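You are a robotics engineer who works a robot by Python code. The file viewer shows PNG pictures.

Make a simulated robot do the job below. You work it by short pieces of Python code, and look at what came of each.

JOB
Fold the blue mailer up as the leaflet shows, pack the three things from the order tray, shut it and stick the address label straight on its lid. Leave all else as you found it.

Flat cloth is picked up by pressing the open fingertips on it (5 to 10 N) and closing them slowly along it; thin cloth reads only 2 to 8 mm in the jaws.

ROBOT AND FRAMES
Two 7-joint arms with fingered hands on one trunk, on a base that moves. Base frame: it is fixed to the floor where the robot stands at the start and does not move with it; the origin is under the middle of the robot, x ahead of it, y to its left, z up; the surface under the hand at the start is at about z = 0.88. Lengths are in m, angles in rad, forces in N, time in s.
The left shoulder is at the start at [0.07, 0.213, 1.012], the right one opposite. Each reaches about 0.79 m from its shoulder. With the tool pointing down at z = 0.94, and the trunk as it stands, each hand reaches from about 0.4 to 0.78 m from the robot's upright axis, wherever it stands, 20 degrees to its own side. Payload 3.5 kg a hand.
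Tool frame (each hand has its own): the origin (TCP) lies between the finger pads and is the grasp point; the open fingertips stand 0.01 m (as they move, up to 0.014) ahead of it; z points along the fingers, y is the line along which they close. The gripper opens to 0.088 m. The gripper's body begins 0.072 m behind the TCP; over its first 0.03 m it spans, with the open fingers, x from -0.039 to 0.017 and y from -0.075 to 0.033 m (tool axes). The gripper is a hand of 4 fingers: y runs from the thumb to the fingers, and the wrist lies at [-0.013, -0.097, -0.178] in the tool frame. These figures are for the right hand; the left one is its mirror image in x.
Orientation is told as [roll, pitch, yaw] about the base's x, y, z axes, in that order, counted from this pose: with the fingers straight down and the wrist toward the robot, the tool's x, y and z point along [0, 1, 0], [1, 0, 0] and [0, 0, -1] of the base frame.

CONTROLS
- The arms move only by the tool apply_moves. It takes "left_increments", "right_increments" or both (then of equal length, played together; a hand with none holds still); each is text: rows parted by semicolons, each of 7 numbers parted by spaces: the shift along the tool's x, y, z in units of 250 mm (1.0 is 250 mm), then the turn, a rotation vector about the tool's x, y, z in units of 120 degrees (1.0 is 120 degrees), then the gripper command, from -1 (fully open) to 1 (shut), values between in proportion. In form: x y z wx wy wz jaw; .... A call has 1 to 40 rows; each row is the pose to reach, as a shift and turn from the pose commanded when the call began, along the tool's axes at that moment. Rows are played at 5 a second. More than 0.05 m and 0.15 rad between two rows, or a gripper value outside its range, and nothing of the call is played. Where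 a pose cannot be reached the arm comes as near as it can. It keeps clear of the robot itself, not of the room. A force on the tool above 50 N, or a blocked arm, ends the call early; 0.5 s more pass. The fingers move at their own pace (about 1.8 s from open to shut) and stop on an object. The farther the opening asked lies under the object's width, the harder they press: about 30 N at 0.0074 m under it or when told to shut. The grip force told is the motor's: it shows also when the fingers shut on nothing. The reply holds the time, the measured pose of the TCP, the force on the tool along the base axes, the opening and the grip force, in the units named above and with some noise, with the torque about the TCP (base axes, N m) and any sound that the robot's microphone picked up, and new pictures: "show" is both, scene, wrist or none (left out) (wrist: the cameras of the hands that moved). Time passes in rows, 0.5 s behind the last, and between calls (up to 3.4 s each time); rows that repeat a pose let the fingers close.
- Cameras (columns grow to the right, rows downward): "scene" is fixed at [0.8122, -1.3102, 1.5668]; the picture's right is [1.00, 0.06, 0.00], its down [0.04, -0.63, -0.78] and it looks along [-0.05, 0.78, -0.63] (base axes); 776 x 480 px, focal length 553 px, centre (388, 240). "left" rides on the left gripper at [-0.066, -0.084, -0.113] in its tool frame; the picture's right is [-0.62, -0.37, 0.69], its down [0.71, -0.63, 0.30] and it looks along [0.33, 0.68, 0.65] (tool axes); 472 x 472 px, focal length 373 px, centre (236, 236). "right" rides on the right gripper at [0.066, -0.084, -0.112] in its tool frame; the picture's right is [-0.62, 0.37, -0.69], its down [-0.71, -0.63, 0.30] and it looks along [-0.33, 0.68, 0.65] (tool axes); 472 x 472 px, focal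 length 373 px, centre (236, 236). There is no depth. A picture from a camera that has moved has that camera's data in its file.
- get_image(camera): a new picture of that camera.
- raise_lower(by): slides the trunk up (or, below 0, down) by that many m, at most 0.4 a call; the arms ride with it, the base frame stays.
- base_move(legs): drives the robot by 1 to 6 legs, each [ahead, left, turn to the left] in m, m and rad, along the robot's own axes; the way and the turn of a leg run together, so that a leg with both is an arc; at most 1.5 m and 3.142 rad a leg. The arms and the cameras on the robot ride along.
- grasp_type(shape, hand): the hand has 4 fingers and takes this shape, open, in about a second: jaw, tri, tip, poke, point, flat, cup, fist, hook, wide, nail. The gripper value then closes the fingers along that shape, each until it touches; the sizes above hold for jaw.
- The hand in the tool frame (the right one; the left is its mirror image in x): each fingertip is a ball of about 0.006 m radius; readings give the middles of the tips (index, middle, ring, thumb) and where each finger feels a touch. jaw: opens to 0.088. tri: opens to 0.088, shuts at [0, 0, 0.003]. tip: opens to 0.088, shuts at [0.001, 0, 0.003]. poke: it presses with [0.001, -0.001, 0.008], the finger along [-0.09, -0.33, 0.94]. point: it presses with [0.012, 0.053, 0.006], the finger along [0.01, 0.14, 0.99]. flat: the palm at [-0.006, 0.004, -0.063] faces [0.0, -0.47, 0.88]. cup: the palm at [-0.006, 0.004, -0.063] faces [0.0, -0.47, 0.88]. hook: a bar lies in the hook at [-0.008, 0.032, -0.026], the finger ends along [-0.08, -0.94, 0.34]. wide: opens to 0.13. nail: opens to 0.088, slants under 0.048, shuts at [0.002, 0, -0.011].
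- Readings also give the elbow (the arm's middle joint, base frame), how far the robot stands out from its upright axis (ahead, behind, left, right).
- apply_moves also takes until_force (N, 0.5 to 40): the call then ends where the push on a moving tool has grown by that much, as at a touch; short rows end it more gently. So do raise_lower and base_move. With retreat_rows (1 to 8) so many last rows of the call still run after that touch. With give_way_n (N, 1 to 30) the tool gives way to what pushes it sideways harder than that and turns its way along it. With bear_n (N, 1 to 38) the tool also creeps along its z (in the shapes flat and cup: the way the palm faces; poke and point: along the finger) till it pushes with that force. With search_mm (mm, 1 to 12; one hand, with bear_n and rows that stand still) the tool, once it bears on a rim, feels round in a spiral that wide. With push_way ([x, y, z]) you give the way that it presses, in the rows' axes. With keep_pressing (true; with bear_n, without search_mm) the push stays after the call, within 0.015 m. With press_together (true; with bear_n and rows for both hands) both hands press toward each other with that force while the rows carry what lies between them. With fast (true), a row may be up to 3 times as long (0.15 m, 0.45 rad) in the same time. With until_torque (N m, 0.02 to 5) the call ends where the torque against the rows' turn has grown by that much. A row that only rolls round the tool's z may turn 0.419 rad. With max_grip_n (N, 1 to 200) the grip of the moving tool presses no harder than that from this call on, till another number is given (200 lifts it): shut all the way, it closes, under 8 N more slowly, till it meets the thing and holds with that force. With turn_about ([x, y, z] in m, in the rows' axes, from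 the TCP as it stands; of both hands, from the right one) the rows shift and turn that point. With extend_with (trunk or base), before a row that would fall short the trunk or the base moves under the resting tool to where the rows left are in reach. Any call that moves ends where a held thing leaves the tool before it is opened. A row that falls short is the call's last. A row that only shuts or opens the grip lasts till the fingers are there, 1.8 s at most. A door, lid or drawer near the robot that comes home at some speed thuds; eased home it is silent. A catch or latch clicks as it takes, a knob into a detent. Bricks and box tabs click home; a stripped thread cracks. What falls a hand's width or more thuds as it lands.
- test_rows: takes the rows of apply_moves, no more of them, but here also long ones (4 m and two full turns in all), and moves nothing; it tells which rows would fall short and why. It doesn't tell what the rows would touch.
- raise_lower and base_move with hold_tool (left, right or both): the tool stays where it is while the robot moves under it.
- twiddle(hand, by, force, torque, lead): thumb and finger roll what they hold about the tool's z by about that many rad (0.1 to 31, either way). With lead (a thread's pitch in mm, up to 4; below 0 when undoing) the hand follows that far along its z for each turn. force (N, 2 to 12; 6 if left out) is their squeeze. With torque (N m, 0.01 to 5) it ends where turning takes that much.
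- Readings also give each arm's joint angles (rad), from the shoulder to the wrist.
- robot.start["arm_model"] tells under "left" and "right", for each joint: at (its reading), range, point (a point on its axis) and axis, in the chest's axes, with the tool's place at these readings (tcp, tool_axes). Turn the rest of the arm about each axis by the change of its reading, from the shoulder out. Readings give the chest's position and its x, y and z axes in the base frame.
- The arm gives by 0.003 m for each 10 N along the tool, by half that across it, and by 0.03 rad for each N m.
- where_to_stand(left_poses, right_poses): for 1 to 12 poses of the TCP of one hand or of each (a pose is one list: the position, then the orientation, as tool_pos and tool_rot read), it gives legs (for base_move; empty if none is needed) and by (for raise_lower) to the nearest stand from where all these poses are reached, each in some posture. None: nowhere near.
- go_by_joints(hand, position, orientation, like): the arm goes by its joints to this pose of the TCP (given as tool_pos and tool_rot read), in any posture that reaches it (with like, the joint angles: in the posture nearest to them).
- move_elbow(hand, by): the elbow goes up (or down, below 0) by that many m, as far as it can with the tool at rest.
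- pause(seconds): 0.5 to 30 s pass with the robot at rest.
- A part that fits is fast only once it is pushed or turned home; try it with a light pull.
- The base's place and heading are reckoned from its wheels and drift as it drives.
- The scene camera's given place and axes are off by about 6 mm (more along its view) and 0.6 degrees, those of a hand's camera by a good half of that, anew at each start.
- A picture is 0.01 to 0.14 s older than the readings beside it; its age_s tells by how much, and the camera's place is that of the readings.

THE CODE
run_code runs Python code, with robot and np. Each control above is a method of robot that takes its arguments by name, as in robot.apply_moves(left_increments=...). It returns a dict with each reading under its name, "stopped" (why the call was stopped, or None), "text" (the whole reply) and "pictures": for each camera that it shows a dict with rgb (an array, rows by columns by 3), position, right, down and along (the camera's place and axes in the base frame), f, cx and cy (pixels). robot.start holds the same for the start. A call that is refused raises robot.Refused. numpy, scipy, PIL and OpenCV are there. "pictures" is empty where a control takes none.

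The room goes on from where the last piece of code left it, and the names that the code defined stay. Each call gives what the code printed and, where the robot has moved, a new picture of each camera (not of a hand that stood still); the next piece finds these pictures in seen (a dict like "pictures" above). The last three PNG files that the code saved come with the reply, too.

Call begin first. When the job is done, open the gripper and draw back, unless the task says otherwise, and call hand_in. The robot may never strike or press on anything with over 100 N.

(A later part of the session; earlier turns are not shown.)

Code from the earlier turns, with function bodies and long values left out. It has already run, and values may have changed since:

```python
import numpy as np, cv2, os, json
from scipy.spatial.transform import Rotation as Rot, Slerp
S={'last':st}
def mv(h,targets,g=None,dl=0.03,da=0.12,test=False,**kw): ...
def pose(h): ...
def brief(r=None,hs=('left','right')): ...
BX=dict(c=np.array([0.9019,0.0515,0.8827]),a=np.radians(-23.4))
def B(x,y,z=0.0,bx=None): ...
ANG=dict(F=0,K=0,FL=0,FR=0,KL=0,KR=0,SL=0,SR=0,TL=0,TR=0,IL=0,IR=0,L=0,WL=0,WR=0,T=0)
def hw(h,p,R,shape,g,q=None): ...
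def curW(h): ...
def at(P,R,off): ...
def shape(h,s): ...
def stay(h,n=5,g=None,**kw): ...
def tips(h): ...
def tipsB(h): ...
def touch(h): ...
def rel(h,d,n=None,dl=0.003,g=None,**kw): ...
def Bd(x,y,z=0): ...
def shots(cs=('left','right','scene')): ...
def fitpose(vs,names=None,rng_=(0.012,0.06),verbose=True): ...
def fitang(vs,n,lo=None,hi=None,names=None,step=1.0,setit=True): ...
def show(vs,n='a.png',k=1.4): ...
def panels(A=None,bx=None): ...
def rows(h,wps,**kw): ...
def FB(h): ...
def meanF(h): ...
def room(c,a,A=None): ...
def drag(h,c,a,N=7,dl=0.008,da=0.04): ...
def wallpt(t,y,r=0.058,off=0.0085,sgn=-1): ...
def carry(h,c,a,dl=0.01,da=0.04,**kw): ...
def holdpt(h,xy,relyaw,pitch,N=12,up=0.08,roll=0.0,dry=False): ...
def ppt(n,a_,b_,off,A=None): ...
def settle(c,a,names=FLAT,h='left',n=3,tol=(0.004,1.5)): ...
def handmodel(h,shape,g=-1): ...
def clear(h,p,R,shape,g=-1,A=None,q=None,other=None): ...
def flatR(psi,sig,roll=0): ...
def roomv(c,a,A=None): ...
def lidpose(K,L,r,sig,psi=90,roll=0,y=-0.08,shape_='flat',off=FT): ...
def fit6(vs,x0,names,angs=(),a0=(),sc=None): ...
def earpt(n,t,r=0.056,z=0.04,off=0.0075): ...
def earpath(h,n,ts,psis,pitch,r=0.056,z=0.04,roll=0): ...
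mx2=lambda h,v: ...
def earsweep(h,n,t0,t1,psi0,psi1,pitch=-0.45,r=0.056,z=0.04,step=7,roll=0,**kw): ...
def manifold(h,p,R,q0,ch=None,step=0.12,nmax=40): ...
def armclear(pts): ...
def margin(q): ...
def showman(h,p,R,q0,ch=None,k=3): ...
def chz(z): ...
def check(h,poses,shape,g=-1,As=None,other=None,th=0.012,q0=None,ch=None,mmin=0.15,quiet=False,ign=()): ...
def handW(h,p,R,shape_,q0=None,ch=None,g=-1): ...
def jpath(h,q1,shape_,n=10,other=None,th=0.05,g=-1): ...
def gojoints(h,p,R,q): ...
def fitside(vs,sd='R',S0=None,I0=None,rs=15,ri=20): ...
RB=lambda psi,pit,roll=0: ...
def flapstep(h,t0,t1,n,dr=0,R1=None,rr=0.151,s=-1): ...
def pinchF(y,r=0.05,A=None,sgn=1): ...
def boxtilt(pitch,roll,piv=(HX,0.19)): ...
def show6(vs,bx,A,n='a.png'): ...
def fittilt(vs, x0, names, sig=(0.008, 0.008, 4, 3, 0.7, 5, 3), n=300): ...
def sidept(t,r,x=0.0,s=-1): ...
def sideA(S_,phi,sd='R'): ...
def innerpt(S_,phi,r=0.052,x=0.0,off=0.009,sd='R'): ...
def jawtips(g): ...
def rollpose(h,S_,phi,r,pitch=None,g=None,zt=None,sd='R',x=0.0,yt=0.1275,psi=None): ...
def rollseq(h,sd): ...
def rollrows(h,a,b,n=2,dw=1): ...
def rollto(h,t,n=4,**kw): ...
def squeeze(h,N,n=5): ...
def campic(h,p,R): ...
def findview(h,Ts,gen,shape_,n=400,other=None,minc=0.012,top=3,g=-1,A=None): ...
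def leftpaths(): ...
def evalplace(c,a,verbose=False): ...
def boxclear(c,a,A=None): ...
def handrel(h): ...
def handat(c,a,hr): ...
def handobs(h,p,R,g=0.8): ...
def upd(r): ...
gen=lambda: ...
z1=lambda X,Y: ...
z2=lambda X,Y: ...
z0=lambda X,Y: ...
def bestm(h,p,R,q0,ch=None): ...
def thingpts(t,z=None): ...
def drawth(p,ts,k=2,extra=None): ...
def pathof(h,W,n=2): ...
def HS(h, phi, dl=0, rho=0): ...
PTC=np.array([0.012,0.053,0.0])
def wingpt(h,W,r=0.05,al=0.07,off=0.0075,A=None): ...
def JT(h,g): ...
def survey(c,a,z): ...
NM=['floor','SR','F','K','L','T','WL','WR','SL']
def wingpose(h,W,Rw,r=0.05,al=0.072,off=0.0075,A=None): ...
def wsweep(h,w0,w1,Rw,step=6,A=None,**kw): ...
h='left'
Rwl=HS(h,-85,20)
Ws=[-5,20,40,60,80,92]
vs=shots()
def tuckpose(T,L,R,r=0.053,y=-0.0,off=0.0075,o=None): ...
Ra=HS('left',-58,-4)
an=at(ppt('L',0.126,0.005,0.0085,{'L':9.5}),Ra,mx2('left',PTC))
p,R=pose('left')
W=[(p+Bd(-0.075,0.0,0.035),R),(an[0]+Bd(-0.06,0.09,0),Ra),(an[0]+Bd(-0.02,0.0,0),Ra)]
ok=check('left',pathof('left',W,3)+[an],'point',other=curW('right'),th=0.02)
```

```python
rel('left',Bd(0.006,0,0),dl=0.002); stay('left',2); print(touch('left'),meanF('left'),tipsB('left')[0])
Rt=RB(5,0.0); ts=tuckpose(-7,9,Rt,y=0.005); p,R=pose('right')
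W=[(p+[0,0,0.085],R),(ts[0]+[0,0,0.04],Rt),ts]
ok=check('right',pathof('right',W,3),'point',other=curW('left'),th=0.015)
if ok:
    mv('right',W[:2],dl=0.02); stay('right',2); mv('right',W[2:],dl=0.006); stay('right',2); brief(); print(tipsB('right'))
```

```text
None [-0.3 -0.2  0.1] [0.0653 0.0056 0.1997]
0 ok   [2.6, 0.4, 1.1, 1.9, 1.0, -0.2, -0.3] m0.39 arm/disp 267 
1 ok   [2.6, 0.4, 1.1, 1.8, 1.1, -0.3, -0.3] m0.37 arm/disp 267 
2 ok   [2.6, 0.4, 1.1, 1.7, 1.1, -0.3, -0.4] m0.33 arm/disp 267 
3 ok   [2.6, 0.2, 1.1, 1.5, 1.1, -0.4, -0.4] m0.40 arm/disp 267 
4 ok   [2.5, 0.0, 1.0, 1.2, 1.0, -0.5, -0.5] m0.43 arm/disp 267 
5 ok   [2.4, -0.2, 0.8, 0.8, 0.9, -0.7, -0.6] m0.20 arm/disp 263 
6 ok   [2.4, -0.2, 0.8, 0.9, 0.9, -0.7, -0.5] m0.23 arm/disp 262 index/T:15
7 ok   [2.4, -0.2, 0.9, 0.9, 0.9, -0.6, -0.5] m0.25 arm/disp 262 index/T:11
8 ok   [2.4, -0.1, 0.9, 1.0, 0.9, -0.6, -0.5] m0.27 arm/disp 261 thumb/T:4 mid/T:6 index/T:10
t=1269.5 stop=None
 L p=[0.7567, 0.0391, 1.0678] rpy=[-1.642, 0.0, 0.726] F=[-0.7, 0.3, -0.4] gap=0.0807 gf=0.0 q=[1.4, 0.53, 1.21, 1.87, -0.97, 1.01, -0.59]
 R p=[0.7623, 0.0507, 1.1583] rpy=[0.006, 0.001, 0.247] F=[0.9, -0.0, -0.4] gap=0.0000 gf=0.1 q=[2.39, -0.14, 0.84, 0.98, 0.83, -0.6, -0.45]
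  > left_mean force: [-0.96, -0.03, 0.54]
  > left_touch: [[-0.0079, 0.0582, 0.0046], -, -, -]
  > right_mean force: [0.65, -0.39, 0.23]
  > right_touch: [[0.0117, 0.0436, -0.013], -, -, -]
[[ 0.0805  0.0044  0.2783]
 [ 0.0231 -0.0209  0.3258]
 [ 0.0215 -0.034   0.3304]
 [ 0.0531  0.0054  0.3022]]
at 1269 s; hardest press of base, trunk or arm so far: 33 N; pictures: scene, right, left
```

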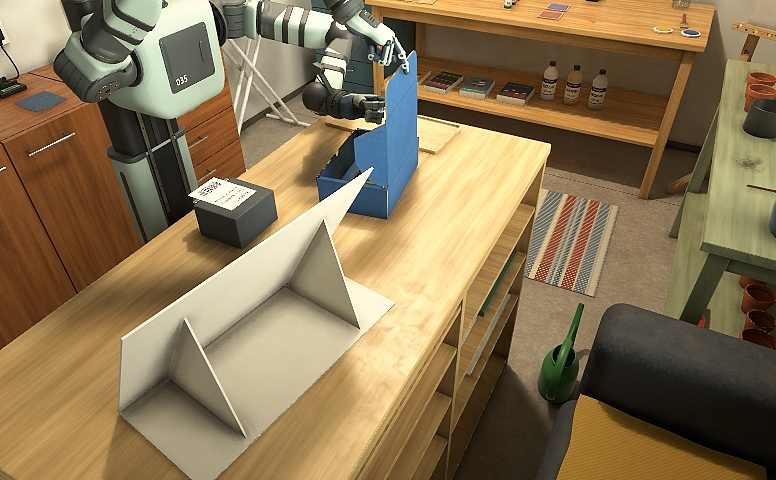

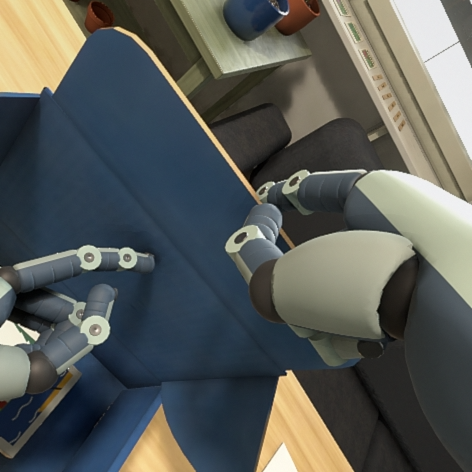

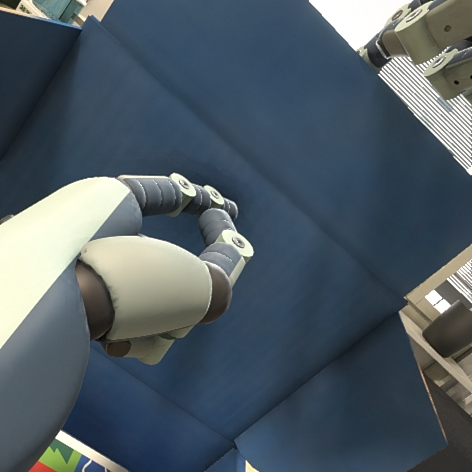

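```python
def tsweep(t0,t1,L0,L1,step=6,**kw):
    k=int(np.ceil(abs(t1-t0)/step)); w=[tuckpose(T,L,Rt,y=0.005,**kw) for T,L in zip(np.linspace(t0,t1,k+1)[1:],np.linspace(L0,L1,k+1)[1:])]
    r=rows('right',w+[w[-1]]*3); print(r['stopped'],'R',meanF('right'),touch('right'),tipsB('right')[0],'L',meanF('left'),touch('left'),tipsB('left')[0])
tsweep(-7,20,9,11,step=5); tsweep(20,45,11,11)
vs=shots(); c_old=BX['c'].copy(); ANG['T']=42; fitpose(vs,['floor','SR','F','K','SL'],rng_=(0.015,0.06)); fitang(vs,'L',0,30,names=['L','WL','WR']); fitang(vs,'T',15,60); show(vs)
```

```text
None R [3.6 0.  0.1] right_touch: [[0.0124, 0.0504, 0.0011], -, -, -] [0.0479 0.0053 0.2755] L [-4.4 -0.3 -1.3] left_touch: [[-0.0153, 0.0561, 0.0036], -, -, -] [0.0649 0.0054 0.1986]
None R [5.3 0.9 1.3] right_touch: [[0.0114, 0.05, 0.0023], -, -, -] [0.0312 0.0034 0.2663] L [-6.8 -0.9 -1.1] left_touch: [[-0.0159, 0.0575, 0.0036], -, -, -] [0.063  0.004  0.1982]
box [0.7648 0.0599 0.88  ] a=9.98 score 330
L=22.5 (271/118); T=26.0 (82/60);
at 1274 s; hardest press of base, trunk or arm so far: 33 N; pictures: scene, right, left, a.png
```

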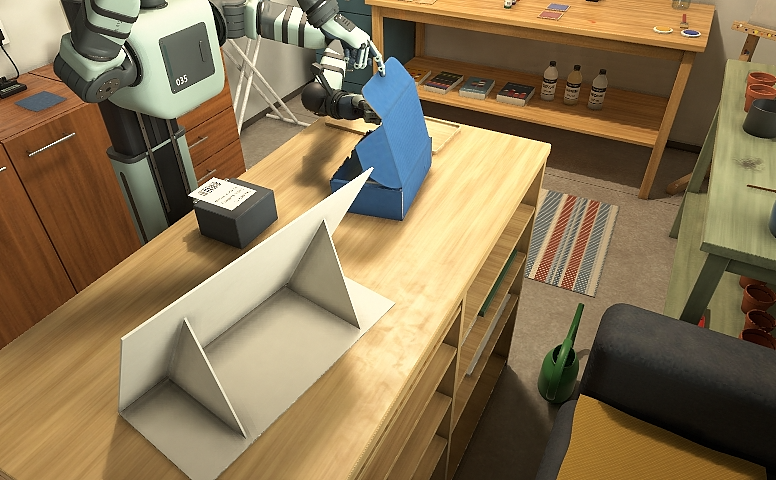

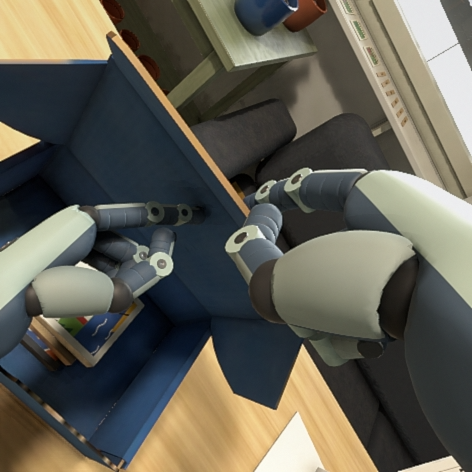

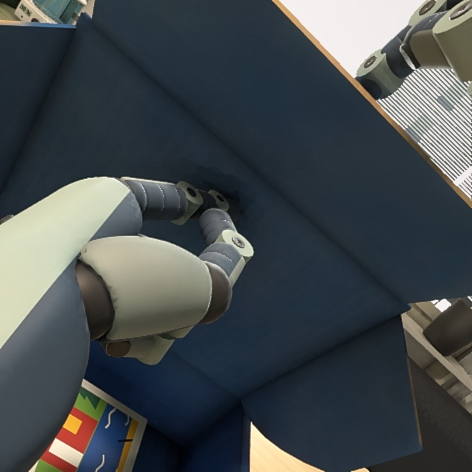

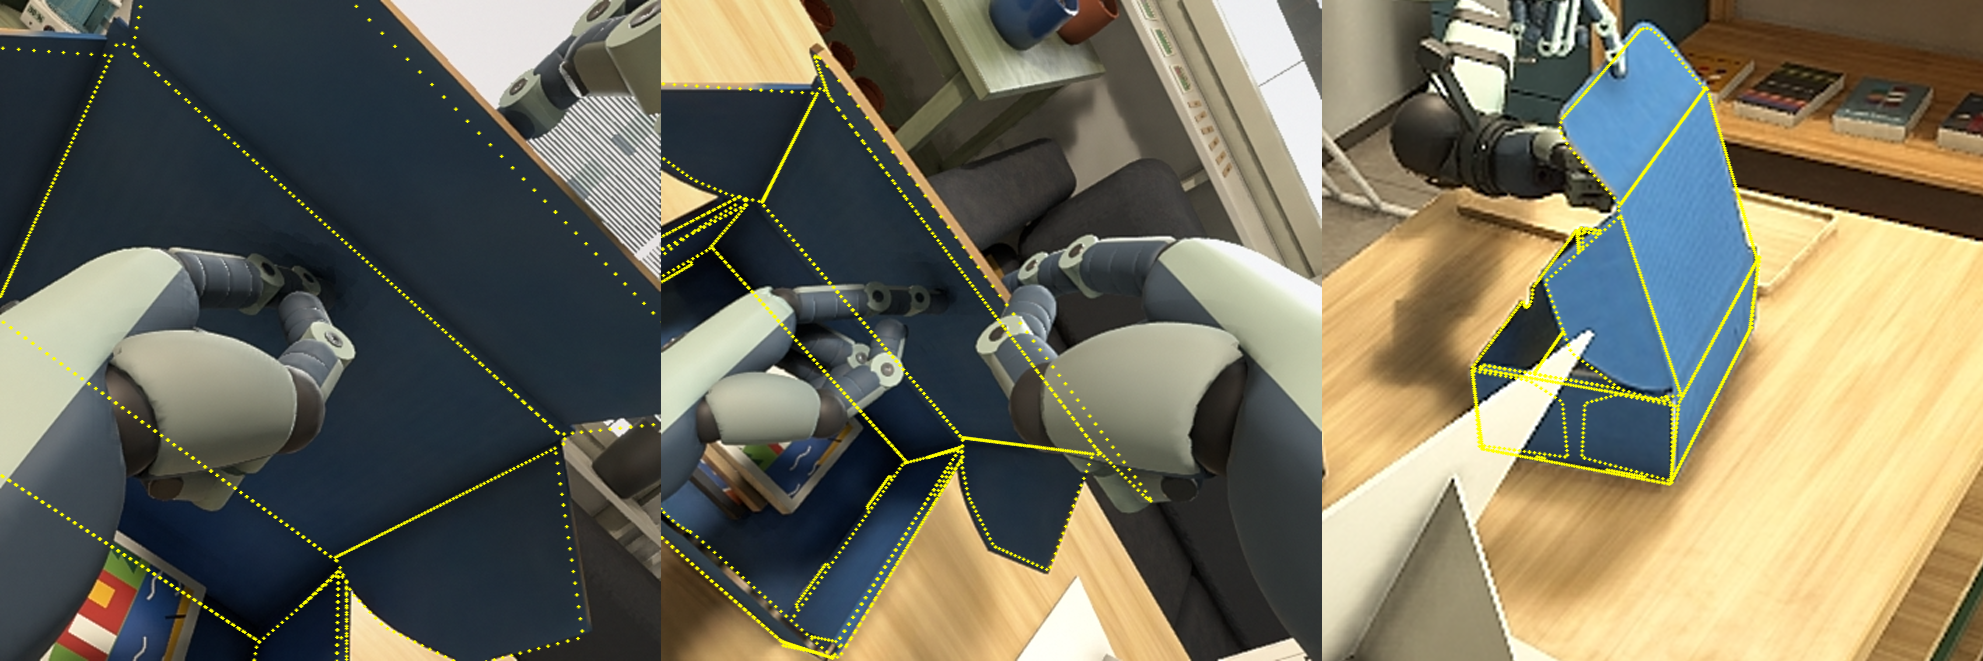

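```python
ANG['L']=23.5; ANG['T']=23
def onpanel(n,P):
    (O,R),_=panels()[n]; return np.round(R.T@(P-O),4)
print(onpanel('L',tips('left')[0]),onpanel('T',tips('right')[0]))
(O,Rl),_=panels()['L']; rel('left',Rl[:,0]*0.007,dl=0.002); print(meanF('left'),FB('left'),onpanel('L',tips('left')[0]))
def tarc(deg,dr=0.0,n=None):
    (O,R),_=panels()['T']; p,Rh=pose('right'); P=p+Rh@PTC; v=P-O; ax=-R[:,1]; v0=v-(v@ax)*ax; n=n or int(np.ceil(abs(deg)/5)); w=[]
    for i in range(1,n+1):
        s=i/n; w.append(at(O+(v@ax)*ax+Rot.from_rotvec(ax*np.radians(deg*s)).apply(v0*(1+dr*s/np.linalg.norm(v0))),Rh,PTC))
    r=rows('right',w+[w[-1]]*3); ANG['T']+=deg
    print(r['stopped'],'R',meanF('right'),touch('right'),tipsB('right')[0],'L',meanF('left'),touch('left'),tipsB('left')[0])
def refitT(n='a.png'):
    global vs
    vs=shots(); fitpose(vs,['floor','SR','F','K','SL'],rng_=(0.012,0.05)); fitang(vs,'L',ANG['L']-10,ANG['L']+12,names=['L','WR']); fitang(vs,'T',ANG['T']-20,ANG['T']+10); show(vs,n)
    print(onpanel('L',tips('left')[0]),onpanel('T',tips('right')[0]))
tarc(28,-0.004); refitT()
```

```text
[0.1328 0.0069 0.0086] [ 0.0585  0.0066 -0.007 ]
None [-4.7 -0.2 -3.4] [0.1365 0.0106 0.008 ]
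None R [ 3.8 -0.2  3. ] right_touch: [[0.0123, 0.0504, 0.0046], -, -, -] [-0.0209  0.0064  0.2428] L [-3.8  0.3 -3. ] left_touch: [[-0.0165, 0.0577, 0.0034], -, -, -] [0.0311 0.0108 0.2037]
box [0.7673 0.0605 0.88  ] a=10.23 score 332
L=23.5 (199/116); T=53.5 (84/56); [0.1388 0.0106 0.009 ] [ 0.0613  0.0064 -0.0065]
at 1277 s; hardest press of base, trunk or arm so far: 33 N; pictures: scene, right, left, a.png
```

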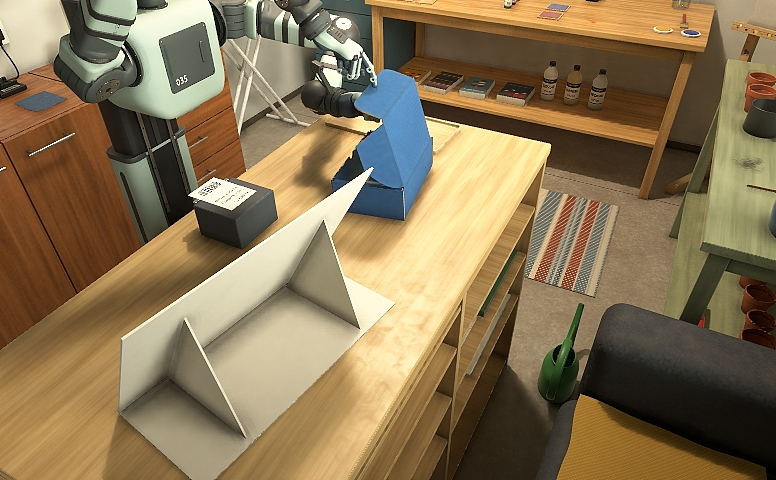

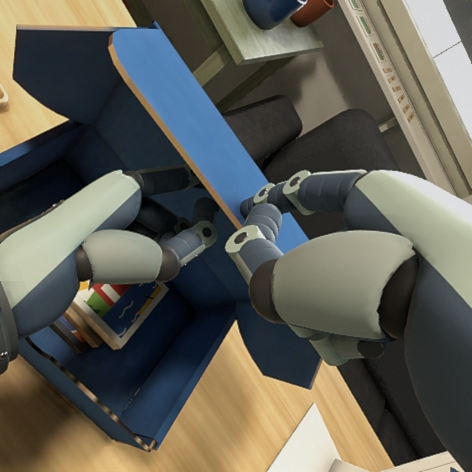

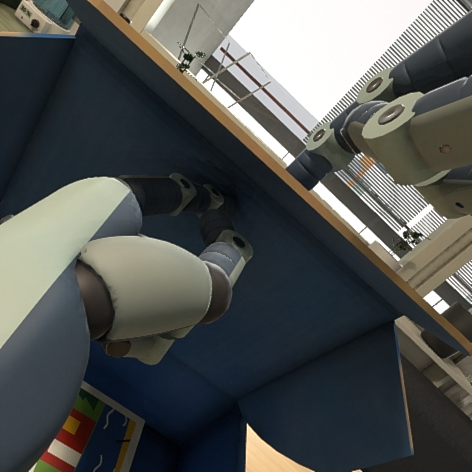

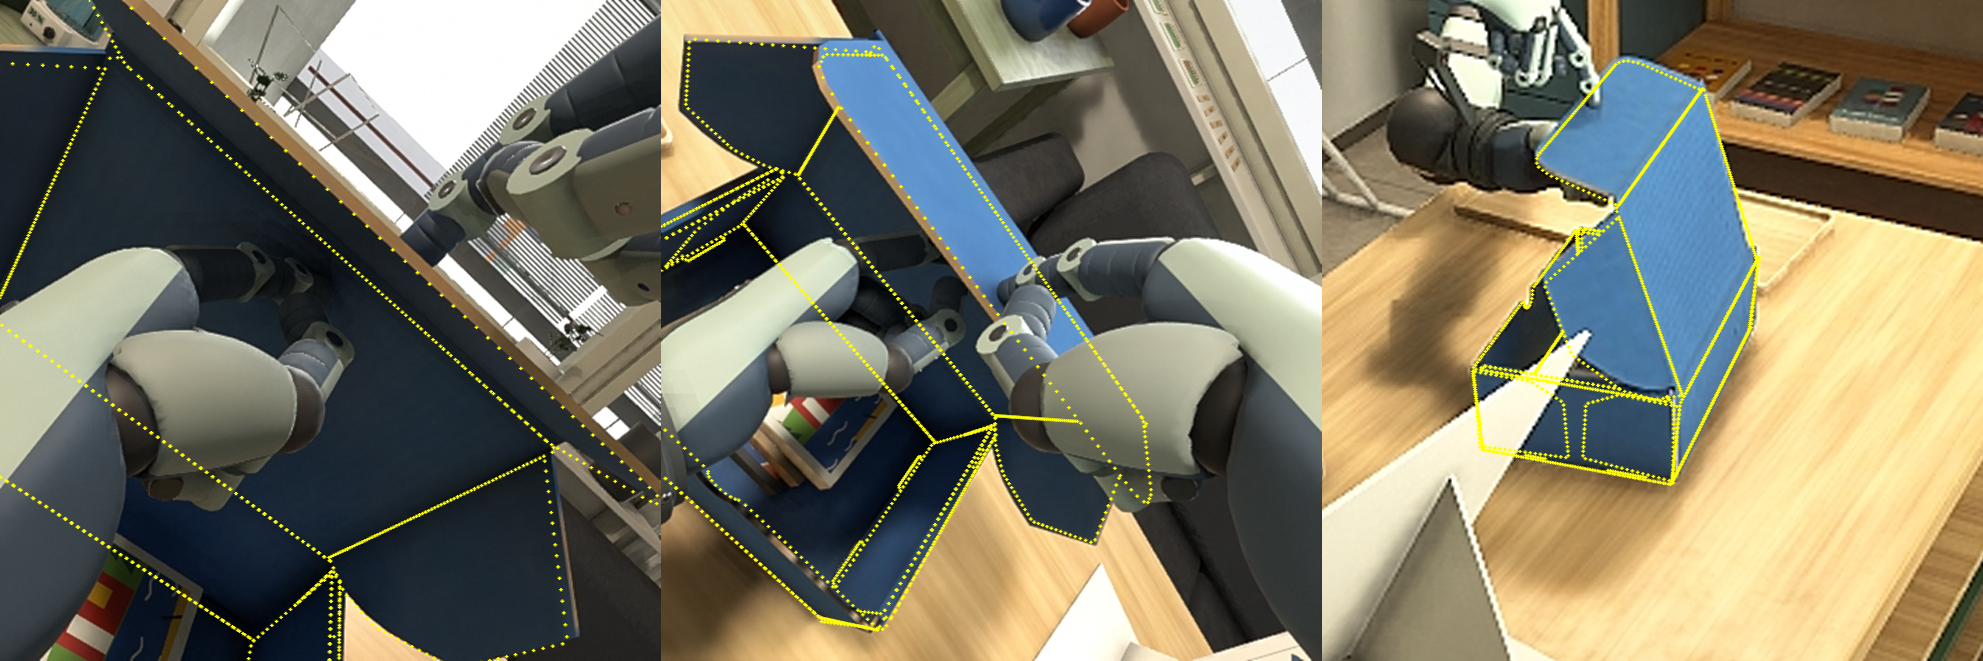

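```python
tarc(12,-0.007,n=4)
(O,Rl),_=panels()['L']; rel('left',-Rl[:,0]*0.018,dl=0.003); stay('left',3); print(meanF('left'),touch('left'),meanF('right'))
refitT(); print(tipsB('left'))
```

```text
None R [1.7 0.2 3.7] right_touch: [[0.0124, 0.0524, 0.0047], -, -, -] [-0.0212  0.0061  0.2298] L [-1.4 -0.1  0.2] left_touch: [[-0.0156, 0.0585, 0.0039], -, -, -] [0.0293 0.0116 0.205 ]
[-0.1 -0.   0.3] None [1.  0.1 2.8]
box [0.7694 0.0628 0.88  ] a=10.01 score 380
L=23.8 (219/107); T=63.5 (140/99); [0.1229 0.008  0.0096] [ 0.0565  0.0043 -0.0052]
[[ 0.0327  0.008   0.1882]
 [-0.0419  0.0168  0.1646]
 [-0.0452  0.0179  0.1517]
 [-0.0024  0.0138  0.1879]]
at 1282 s; hardest press of base, trunk or arm so far: 33 N; pictures: scene, right, left, a.png
```

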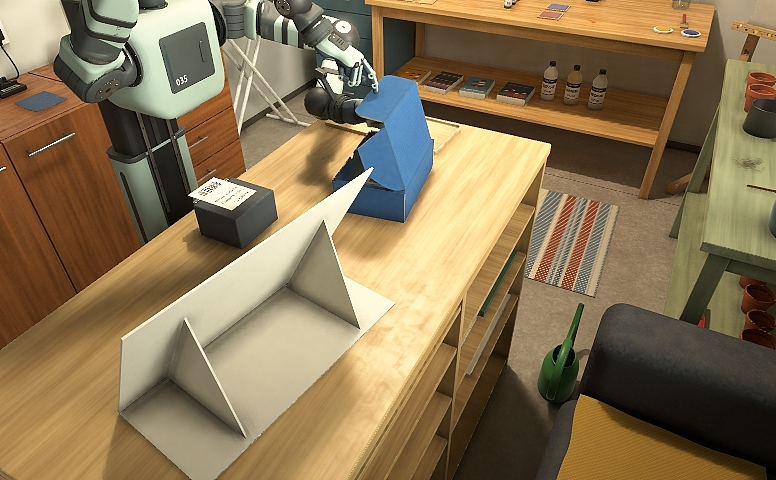

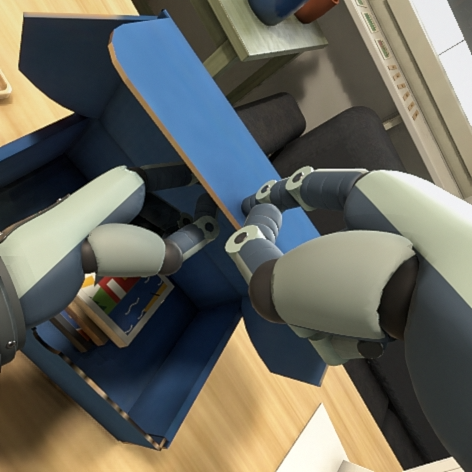

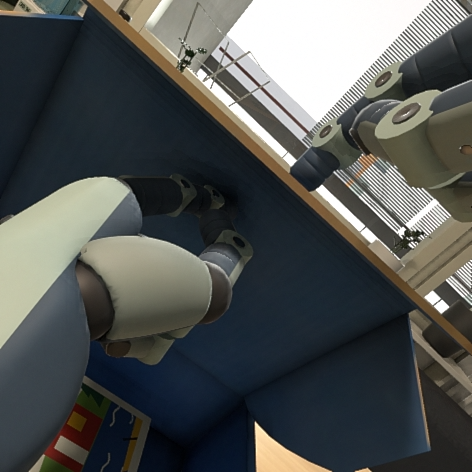

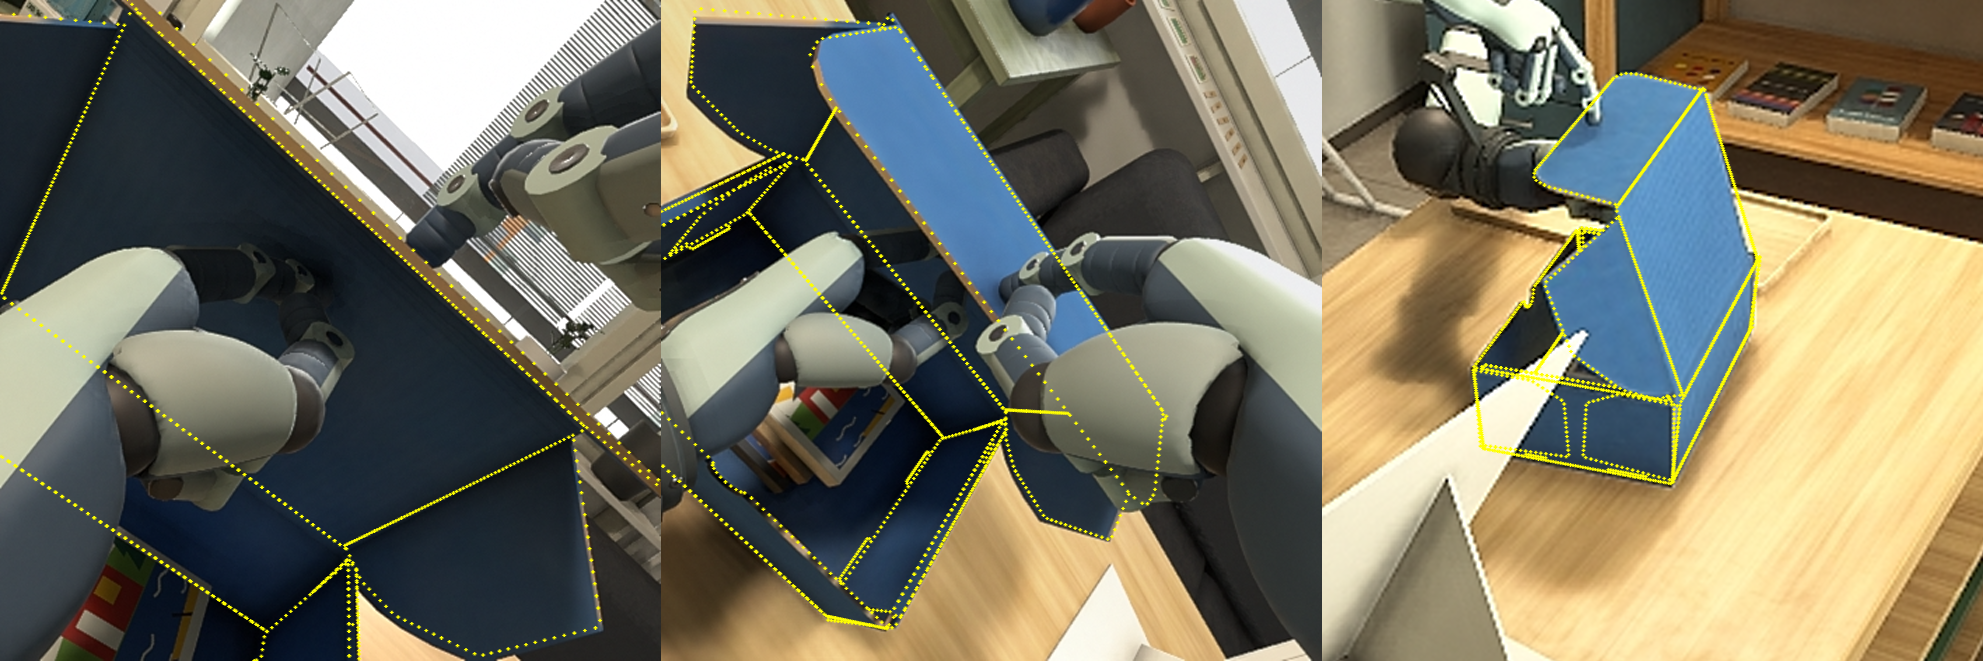

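```python
(O,Rl),_=panels()['L']; rel('left',-Rl[:,0]*0.016-Rl[:,2]*0.002,dl=0.004)
tarc(13,-0.002,n=4); tarc(12,-0.001,n=4); refitT(); print(tipsB('left'))
```

```text
None R [0.4 0.1 3.5] right_touch: [[0.0096, 0.0561, 0.0048], -, -, -] [-0.0231  0.0047  0.2186] L [-1.5 -0.3 -0.4] left_touch: [[-0.0155, 0.0566, 0.0051], -, -, -] [0.0369 0.0074 0.1739]
None R [-0.4  0.3  3.7] right_touch: [[0.0085, 0.0585, 0.0038], -, -, -] [-0.0185  0.0052  0.2061] L [-1.3 -0.5 -0.4] left_touch: [[-0.016, 0.0569, 0.0044], -, -, -] [0.038  0.0085 0.1746]
box [0.7688 0.0636 0.88  ] a=10.07 score 381
L=23.0 (173/79); T=91.5 (128/77); [0.1079 0.0076 0.01  ] [ 0.0534  0.0043 -0.0062]
[[ 0.0385  0.0076  0.1746]
 [-0.0363  0.0157  0.1511]
 [-0.0397  0.0168  0.1381]
 [ 0.0033  0.0126  0.1743]]
at 1287 s; hardest press of base, trunk or arm so far: 33 N; pictures: scene, right, left, a.png
```

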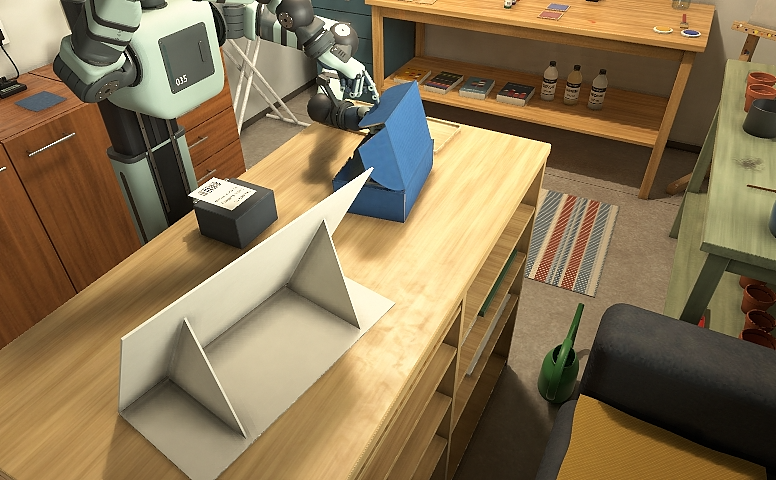

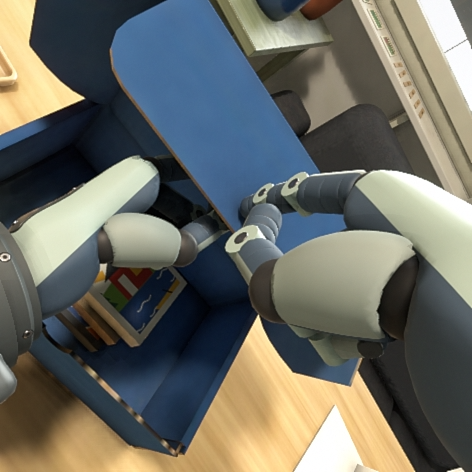

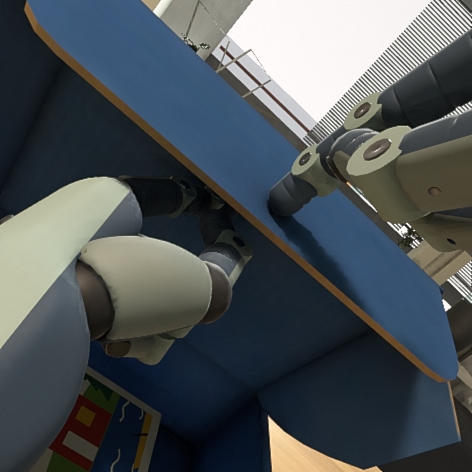

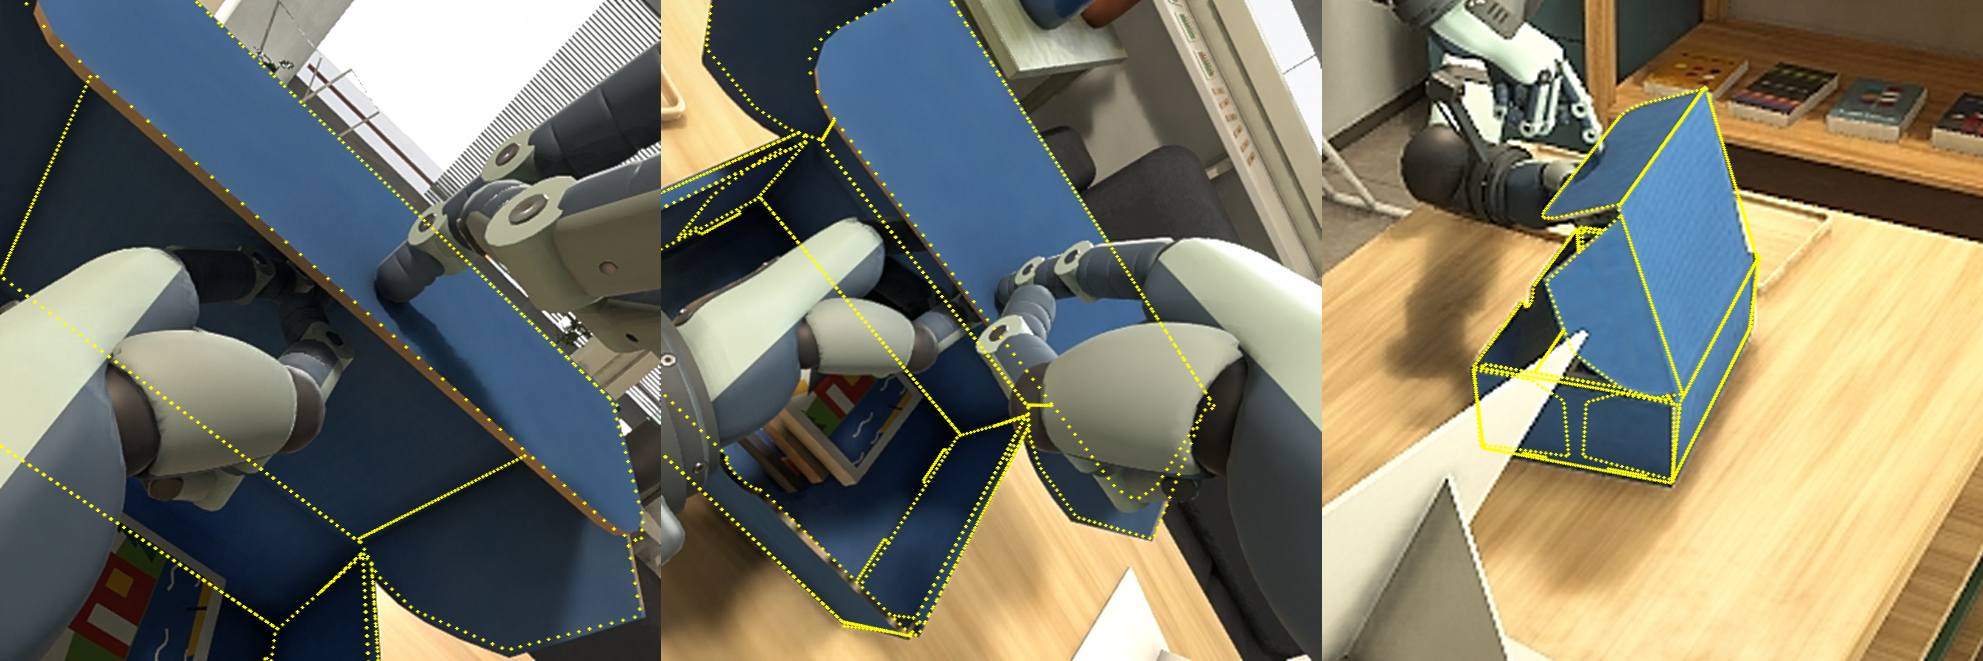

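```python
tarc(-48,0.0,n=7); p,R=pose('right'); mv('right',[(p+Bd(-0.04,-0.03,0.03),R)],dl=0.012)
p,R=pose('left'); W=[(p+Bd(-0.07,0.03,0.0),R)]
print(check('left',pathof('left',W,3),'point',As={'T':55,'L':15},other=curW('right')))
mv('left',W,dl=0.012); ANG['T']=56; ANG['L']=14
vs=shots(); fitpose(vs,['floor','SR','F','K','SL'],rng_=(0.008,0.04)); fitang(vs,'L',2,26,names=['L']); fitang(vs,'T',35,75); fitang(vs,'WR',30,70); fitang(vs,'WL',30,70); show(vs); brief()
```

```text
None R [-0.2 -0.3 -0. ] None [-0.0102  0.0031  0.2463] L [-0.4 -0.2 -0.1] None [0.0392 0.0066 0.1743]
0 ok   [1.3, 0.5, 1.2, 1.9, -1.1, 0.9, -0.8] m0.35 arm/table 47 
1 ok   [1.1, 0.6, 1.4, 2.0, -1.2, 0.9, -1.0] m0.30 arm/table 41 
2 ok   [0.9, 0.6, 1.6, 2.1, -1.2, 0.8, -1.2] m0.30 arm/tray 33 
True
box [0.7689 0.0622 0.88  ] a=9.78 score 422
L=13.2 (150/95); T=61.8 (196/116); WR=58.2 (101/87); WL=56.0 (79/61); t=1292.8 stop=None
 L p=[0.6935, 0.0591, 1.0414] rpy=[-1.645, 0.0, 0.726] F=[0.6, -0.1, -0.4] gap=0.0805 gf=0.0 q=[1.24, 0.54, 1.16, 2.06, -1.47, 0.92, -1.09]
 R p=[0.6761, 0.0051, 1.156] rpy=[-0.005, 0.006, 0.253] F=[-0.2, -0.3, 0.5] gap=0.0000 gf=0.2 q=[2.58, 0.17, 0.99, 1.59, 0.9, -0.38, -0.31]
at 1293 s; hardest press of base, trunk or arm so far: 33 N; pictures: scene, right, left, a.png
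```

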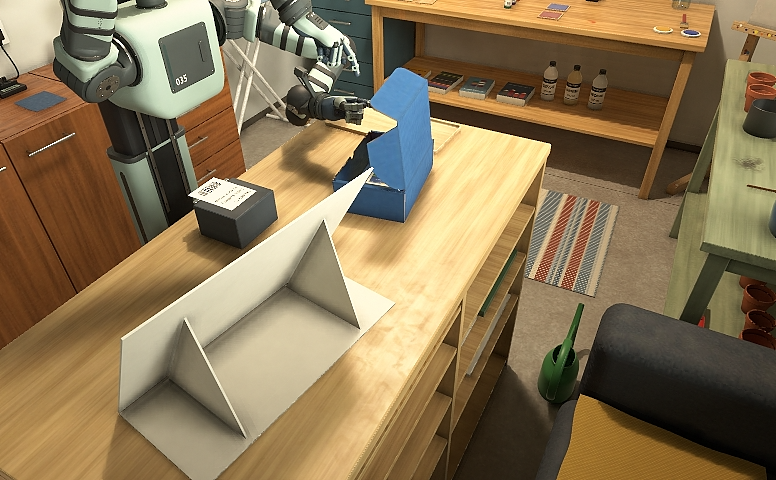

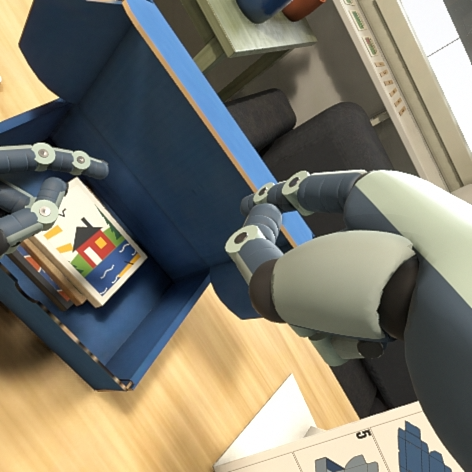

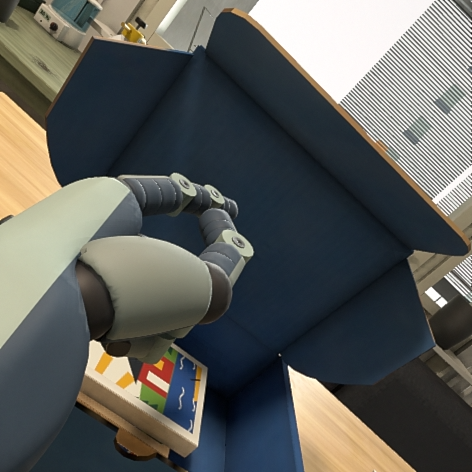

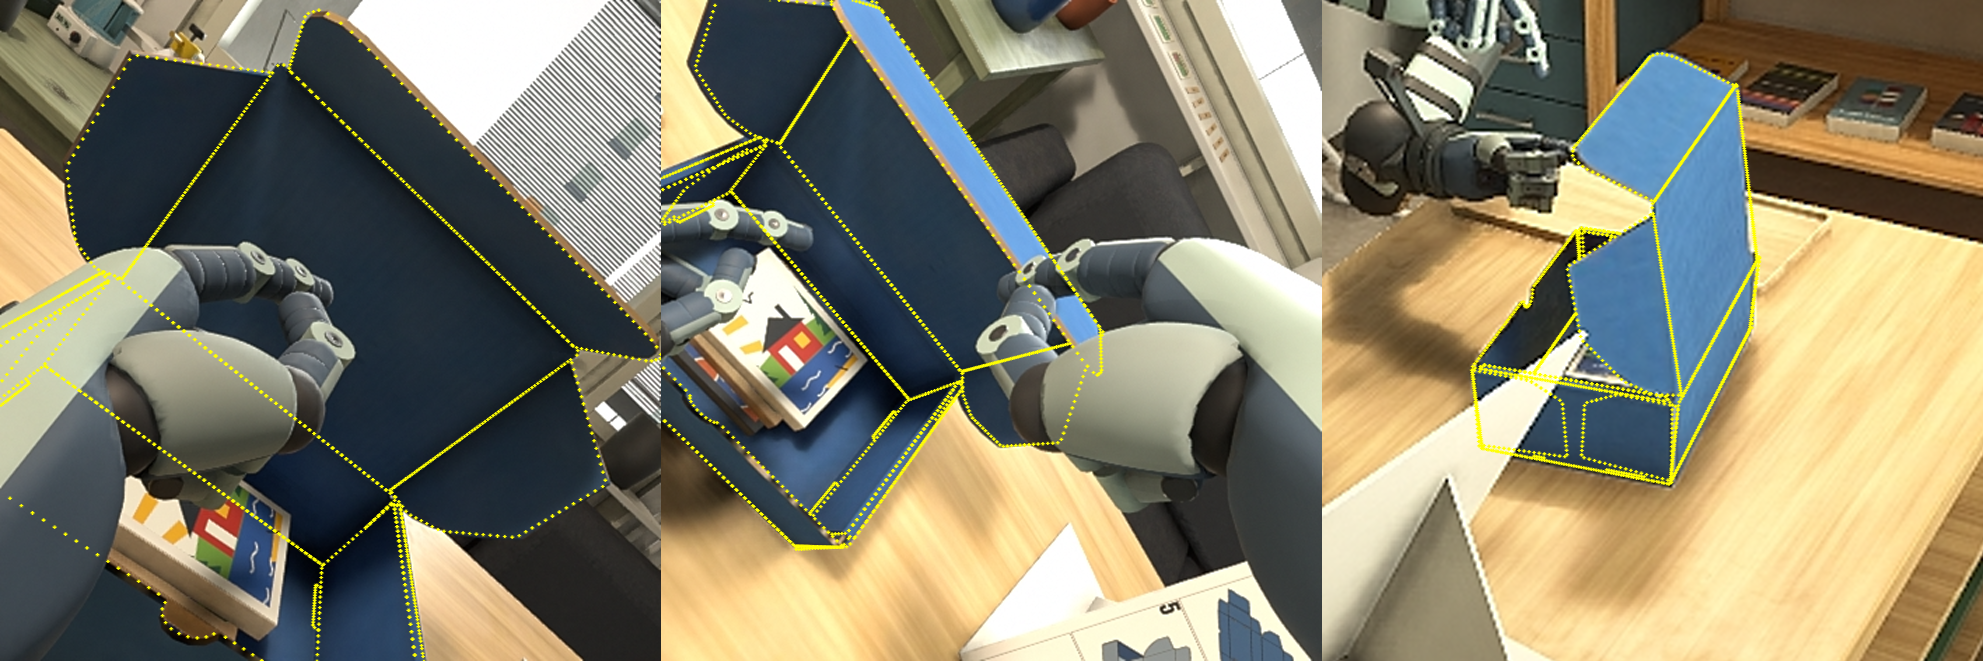

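```python
def guide(h,L,W,al=0.105,g=0.1,phi=-106,dl=18,rho=12,back=0.0,follow=0.6):
    s=1 if h=='left' else -1; A={'L':L}
    (O,Rl),_=panels(A)['L']; ex,ey,ez=Rl.T   # ex along lid, ez inward normal
    R=Rot.from_rotvec(-ey*np.radians((L-13)*follow)).as_matrix()@HS(h,phi,dl,rho)
    f,t=jawtips(g); F=np.array([mx2(h,[x,f[1]+dy,z]) for x,dy,z in[(0.005,-0.002,0.003),(-0.009,0,0.003),(-0.023,0,0)]])@R.T; T=R@t
    n=-0.0072-back-(F@ez).max()          # TCP offset along ez
    nt=n+T@ez; w=np.radians(W)
    yt=0.108+(nt*np.cos(w)+0.0072)/np.sin(w)
    p=O+ez*n+ex*(al-T@ex)+ey*(s*yt-T@ey)
    guide.info=(np.round(nt,4),np.round((p+F-O)@Rl,3).tolist())
    return p,R,g
for h in('left','right'):
    q0=np.array([2.1,1.0,0.5,1.8,-0.4,0,0]) if h=='left' else np.array([1.8,0.8,1.0,1.6,-0.2,-0.3,-0.2])
    seq=[(13,57,0.112),(13,80,0.112),(13,99,0.112),(30,99,0.105),(45,97,0.1),(56,96,0.096)]
    ps=[]
    for L,Wv,al in seq: ps.append(guide(h,L,Wv,al)); print(guide.info)
    check(h,ps,'jaw',As=[{'L':L,'WL':Wv,'WR':Wv} for L,Wv,al in seq],q0=q0,th=0.015)
p,R=pose('left'); g0=guide('left',13,57,0.112)
W=[(p+Bd(0.01,0.06,0.03),HS('left',-75,8)),(p+Bd(0.02,0.17,0.03),HS('left',-95,15)),(g0[0]+Bd(-0.04,0.07,0.01),g0[1])]
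check('left',pathof('left',W,4),'point',other=curW('right'),th=0.025)
```

```text
(np.float64(0.039), [[0.12, 0.123, -0.007], [0.106, 0.126, -0.011], [0.094, 0.132, -0.014]])
(np.float64(0.039), [[0.12, 0.104, -0.007], [0.106, 0.106, -0.011], [0.094, 0.112, -0.014]])
(np.float64(0.039), [[0.12, 0.09, -0.007], [0.106, 0.093, -0.011], [0.094, 0.099, -0.014]])
(np.float64(0.0396), [[0.107, 0.09, -0.007], [0.093, 0.093, -0.009], [0.08, 0.099, -0.011]])
(np.float64(0.0396), [[0.097, 0.092, -0.007], [0.083, 0.094, -0.008], [0.07, 0.1, -0.008]])
(np.float64(0.038), [[0.09, 0.093, -0.008], [0.076, 0.095, -0.008], [0.063, 0.101, -0.007]])
0 ok   [1.7, 0.7, 0.8, 1.0, -0.7, -0.7, 0.1] m0.75 arm/tray 141 thumb/WL:-0 index/WL:10 index/L:10 mid/WL:14 mid/L:14
1 ok   [1.7, 0.7, 0.8, 1.0, -0.7, -0.7, 0.1] m0.79 arm/tray 143 thumb/WL:-0 index/L:2 index/WL:3 mid/L:4 mid/WL:4
2 ok   [1.7, 0.7, 0.9, 1.0, -0.6, -0.6, 0.1] m0.82 arm/tray 145 thumb/WL:-0 index/L:2 mid/L:4 mid/WL:10 index/WL:13
3 ok   [1.7, 0.7, 0.8, 1.2, -0.7, -0.5, -0.2] m0.74 arm/tray 117 thumb/WL:-0 index/L:2 mid/L:2 mid/WL:8 index/WL:13
4 ok   [1.6, 0.8, 0.8, 1.3, -0.8, -0.5, -0.4] m0.68 arm/tray 85 mid/L:-1 thumb/WL:-0 index/L:2 mid/WL:5 index/WL:12
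5 ok   [1.6, 0.8, 0.9, 1.3, -0.8, -0.5, -0.5] m0.64 arm/tray 60 mid/L:-1 thumb/WL:-0 index/L:3 mid/WL:4 index/WL:12
(np.float64(0.039), [[0.12, -0.123, -0.007], [0.106, -0.126, -0.011], [0.094, -0.132, -0.014]])
(np.float64(0.039), [[0.12, -0.104, -0.007], [0.106, -0.106, -0.011], [0.094, -0.112, -0.014]])
(np.float64(0.039), [[0.12, -0.09, -0.007], [0.106, -0.093, -0.011], [0.094, -0.099, -0.014]])
(np.float64(0.0396), [[0.107, -0.09, -0.007], [0.093, -0.093, -0.009], [0.08, -0.099, -0.011]])
(np.float64(0.0396), [[0.097, -0.092, -0.007], [0.083, -0.094, -0.008], [0.07, -0.1, -0.008]])
(np.float64(0.038), [[0.09, -0.093, -0.008], [0.076, -0.095, -0.008], [0.063, -0.101, -0.007]])
0 BAD e0.029 [1.5, 0.3, 1.5, 0.4, 0.0, -1.3, -0.4] m0.37 arm/stand 36 thumb/WR:-0 wrist/stand:1 index/WR:10 index/L:10 mid/WR:14 mid/L:14
1 BAD e0.024 [1.5, 0.3, 1.5, 0.4, 0.0, -1.2, -0.4] m0.37 arm/stand 37 thumb/WR:-0 index/L:2 index/WR:3 mid/L:4 mid/WR:4 wrist/stand:6
2 BAD e0.022 [1.5, 0.3, 1.5, 0.4, 0.0, -1.2, -0.4] m0.37 arm/stand 38 thumb/WR:-0 index/L:2 mid/L:4 mid/WR:10 wrist/stand:11 index/WR:13
3 ok   [1.4, 0.2, 1.5, 0.2, -0.0, -1.3, -0.7] m0.18 arm/stand 24 thumb/WR:-0 index/L:2 mid/L:2 mid/WR:8 index/WR:13
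4 ok   [1.3, 0.4, 1.5, 0.6, -0.2, -1.2, -0.7] m0.53 arm/stand 23 mid/L:-1 thumb/WR:-0 index/L:2 mid/WR:5 index/WR:12
5 ok   [1.3, 0.4, 1.6, 0.6, -0.3, -1.2, -0.8] m0.52 arm/stand 16 mid/L:-1 thumb/WR:-0 index/L:3 mid/WR:4 index/WR:12 wrist/stand:12
0 ok   [1.2, 0.7, 1.3, 2.1, -1.1, 0.9, -0.9] m0.38 arm/tray 63 
1 ok   [1.4, 0.9, 1.2, 2.2, -0.8, 0.8, -0.6] m0.33 arm/tray 85 
2 ok   [1.5, 1.0, 1.2, 2.2, -0.5, 0.7, -0.4] m0.31 arm/tray 119 
3 ok   [1.6, 1.1, 1.2, 2.2, -0.3, 0.6, -0.2] m0.32 arm/tray 150 
4 ok   [1.7, 1.2, 1.1, 2.1, -0.2, 0.4, -0.2] m0.37 arm/tray 158 
5 ok   [1.8, 1.3, 1.1, 2.1, -0.1, 0.1, -0.2] m0.43 arm/tray 163 index/WL:16
6 ok   [1.8, 1.3, 1.1, 2.0, -0.0, -0.1, -0.2] m0.52 arm/tray 169 index/WL:13
7 ok   [1.8, 1.3, 1.1, 1.9, 0.0, -0.3, -0.2] m0.63 arm/tray 174 
8 ok   [1.8, 1.3, 1.1, 1.7, -0.0, -0.4, -0.3] m0.76 arm/tray 172 
9 ok   [1.8, 1.2, 1.1, 1.6, -0.1, -0.6, -0.3] m0.91 arm/tray 171 
10 ok   [1.8, 1.1, 1.1, 1.4, -0.2, -0.7, -0.3] m1.07 arm/tray 171 
11 ok   [1.7, 1.0, 1.1, 1.3, -0.3, -0.8, -0.3] m1.17 arm/tray 173
at 1293 s; hardest press of base, trunk or arm so far: 33 N; pictures: none, as the robot has not moved
```

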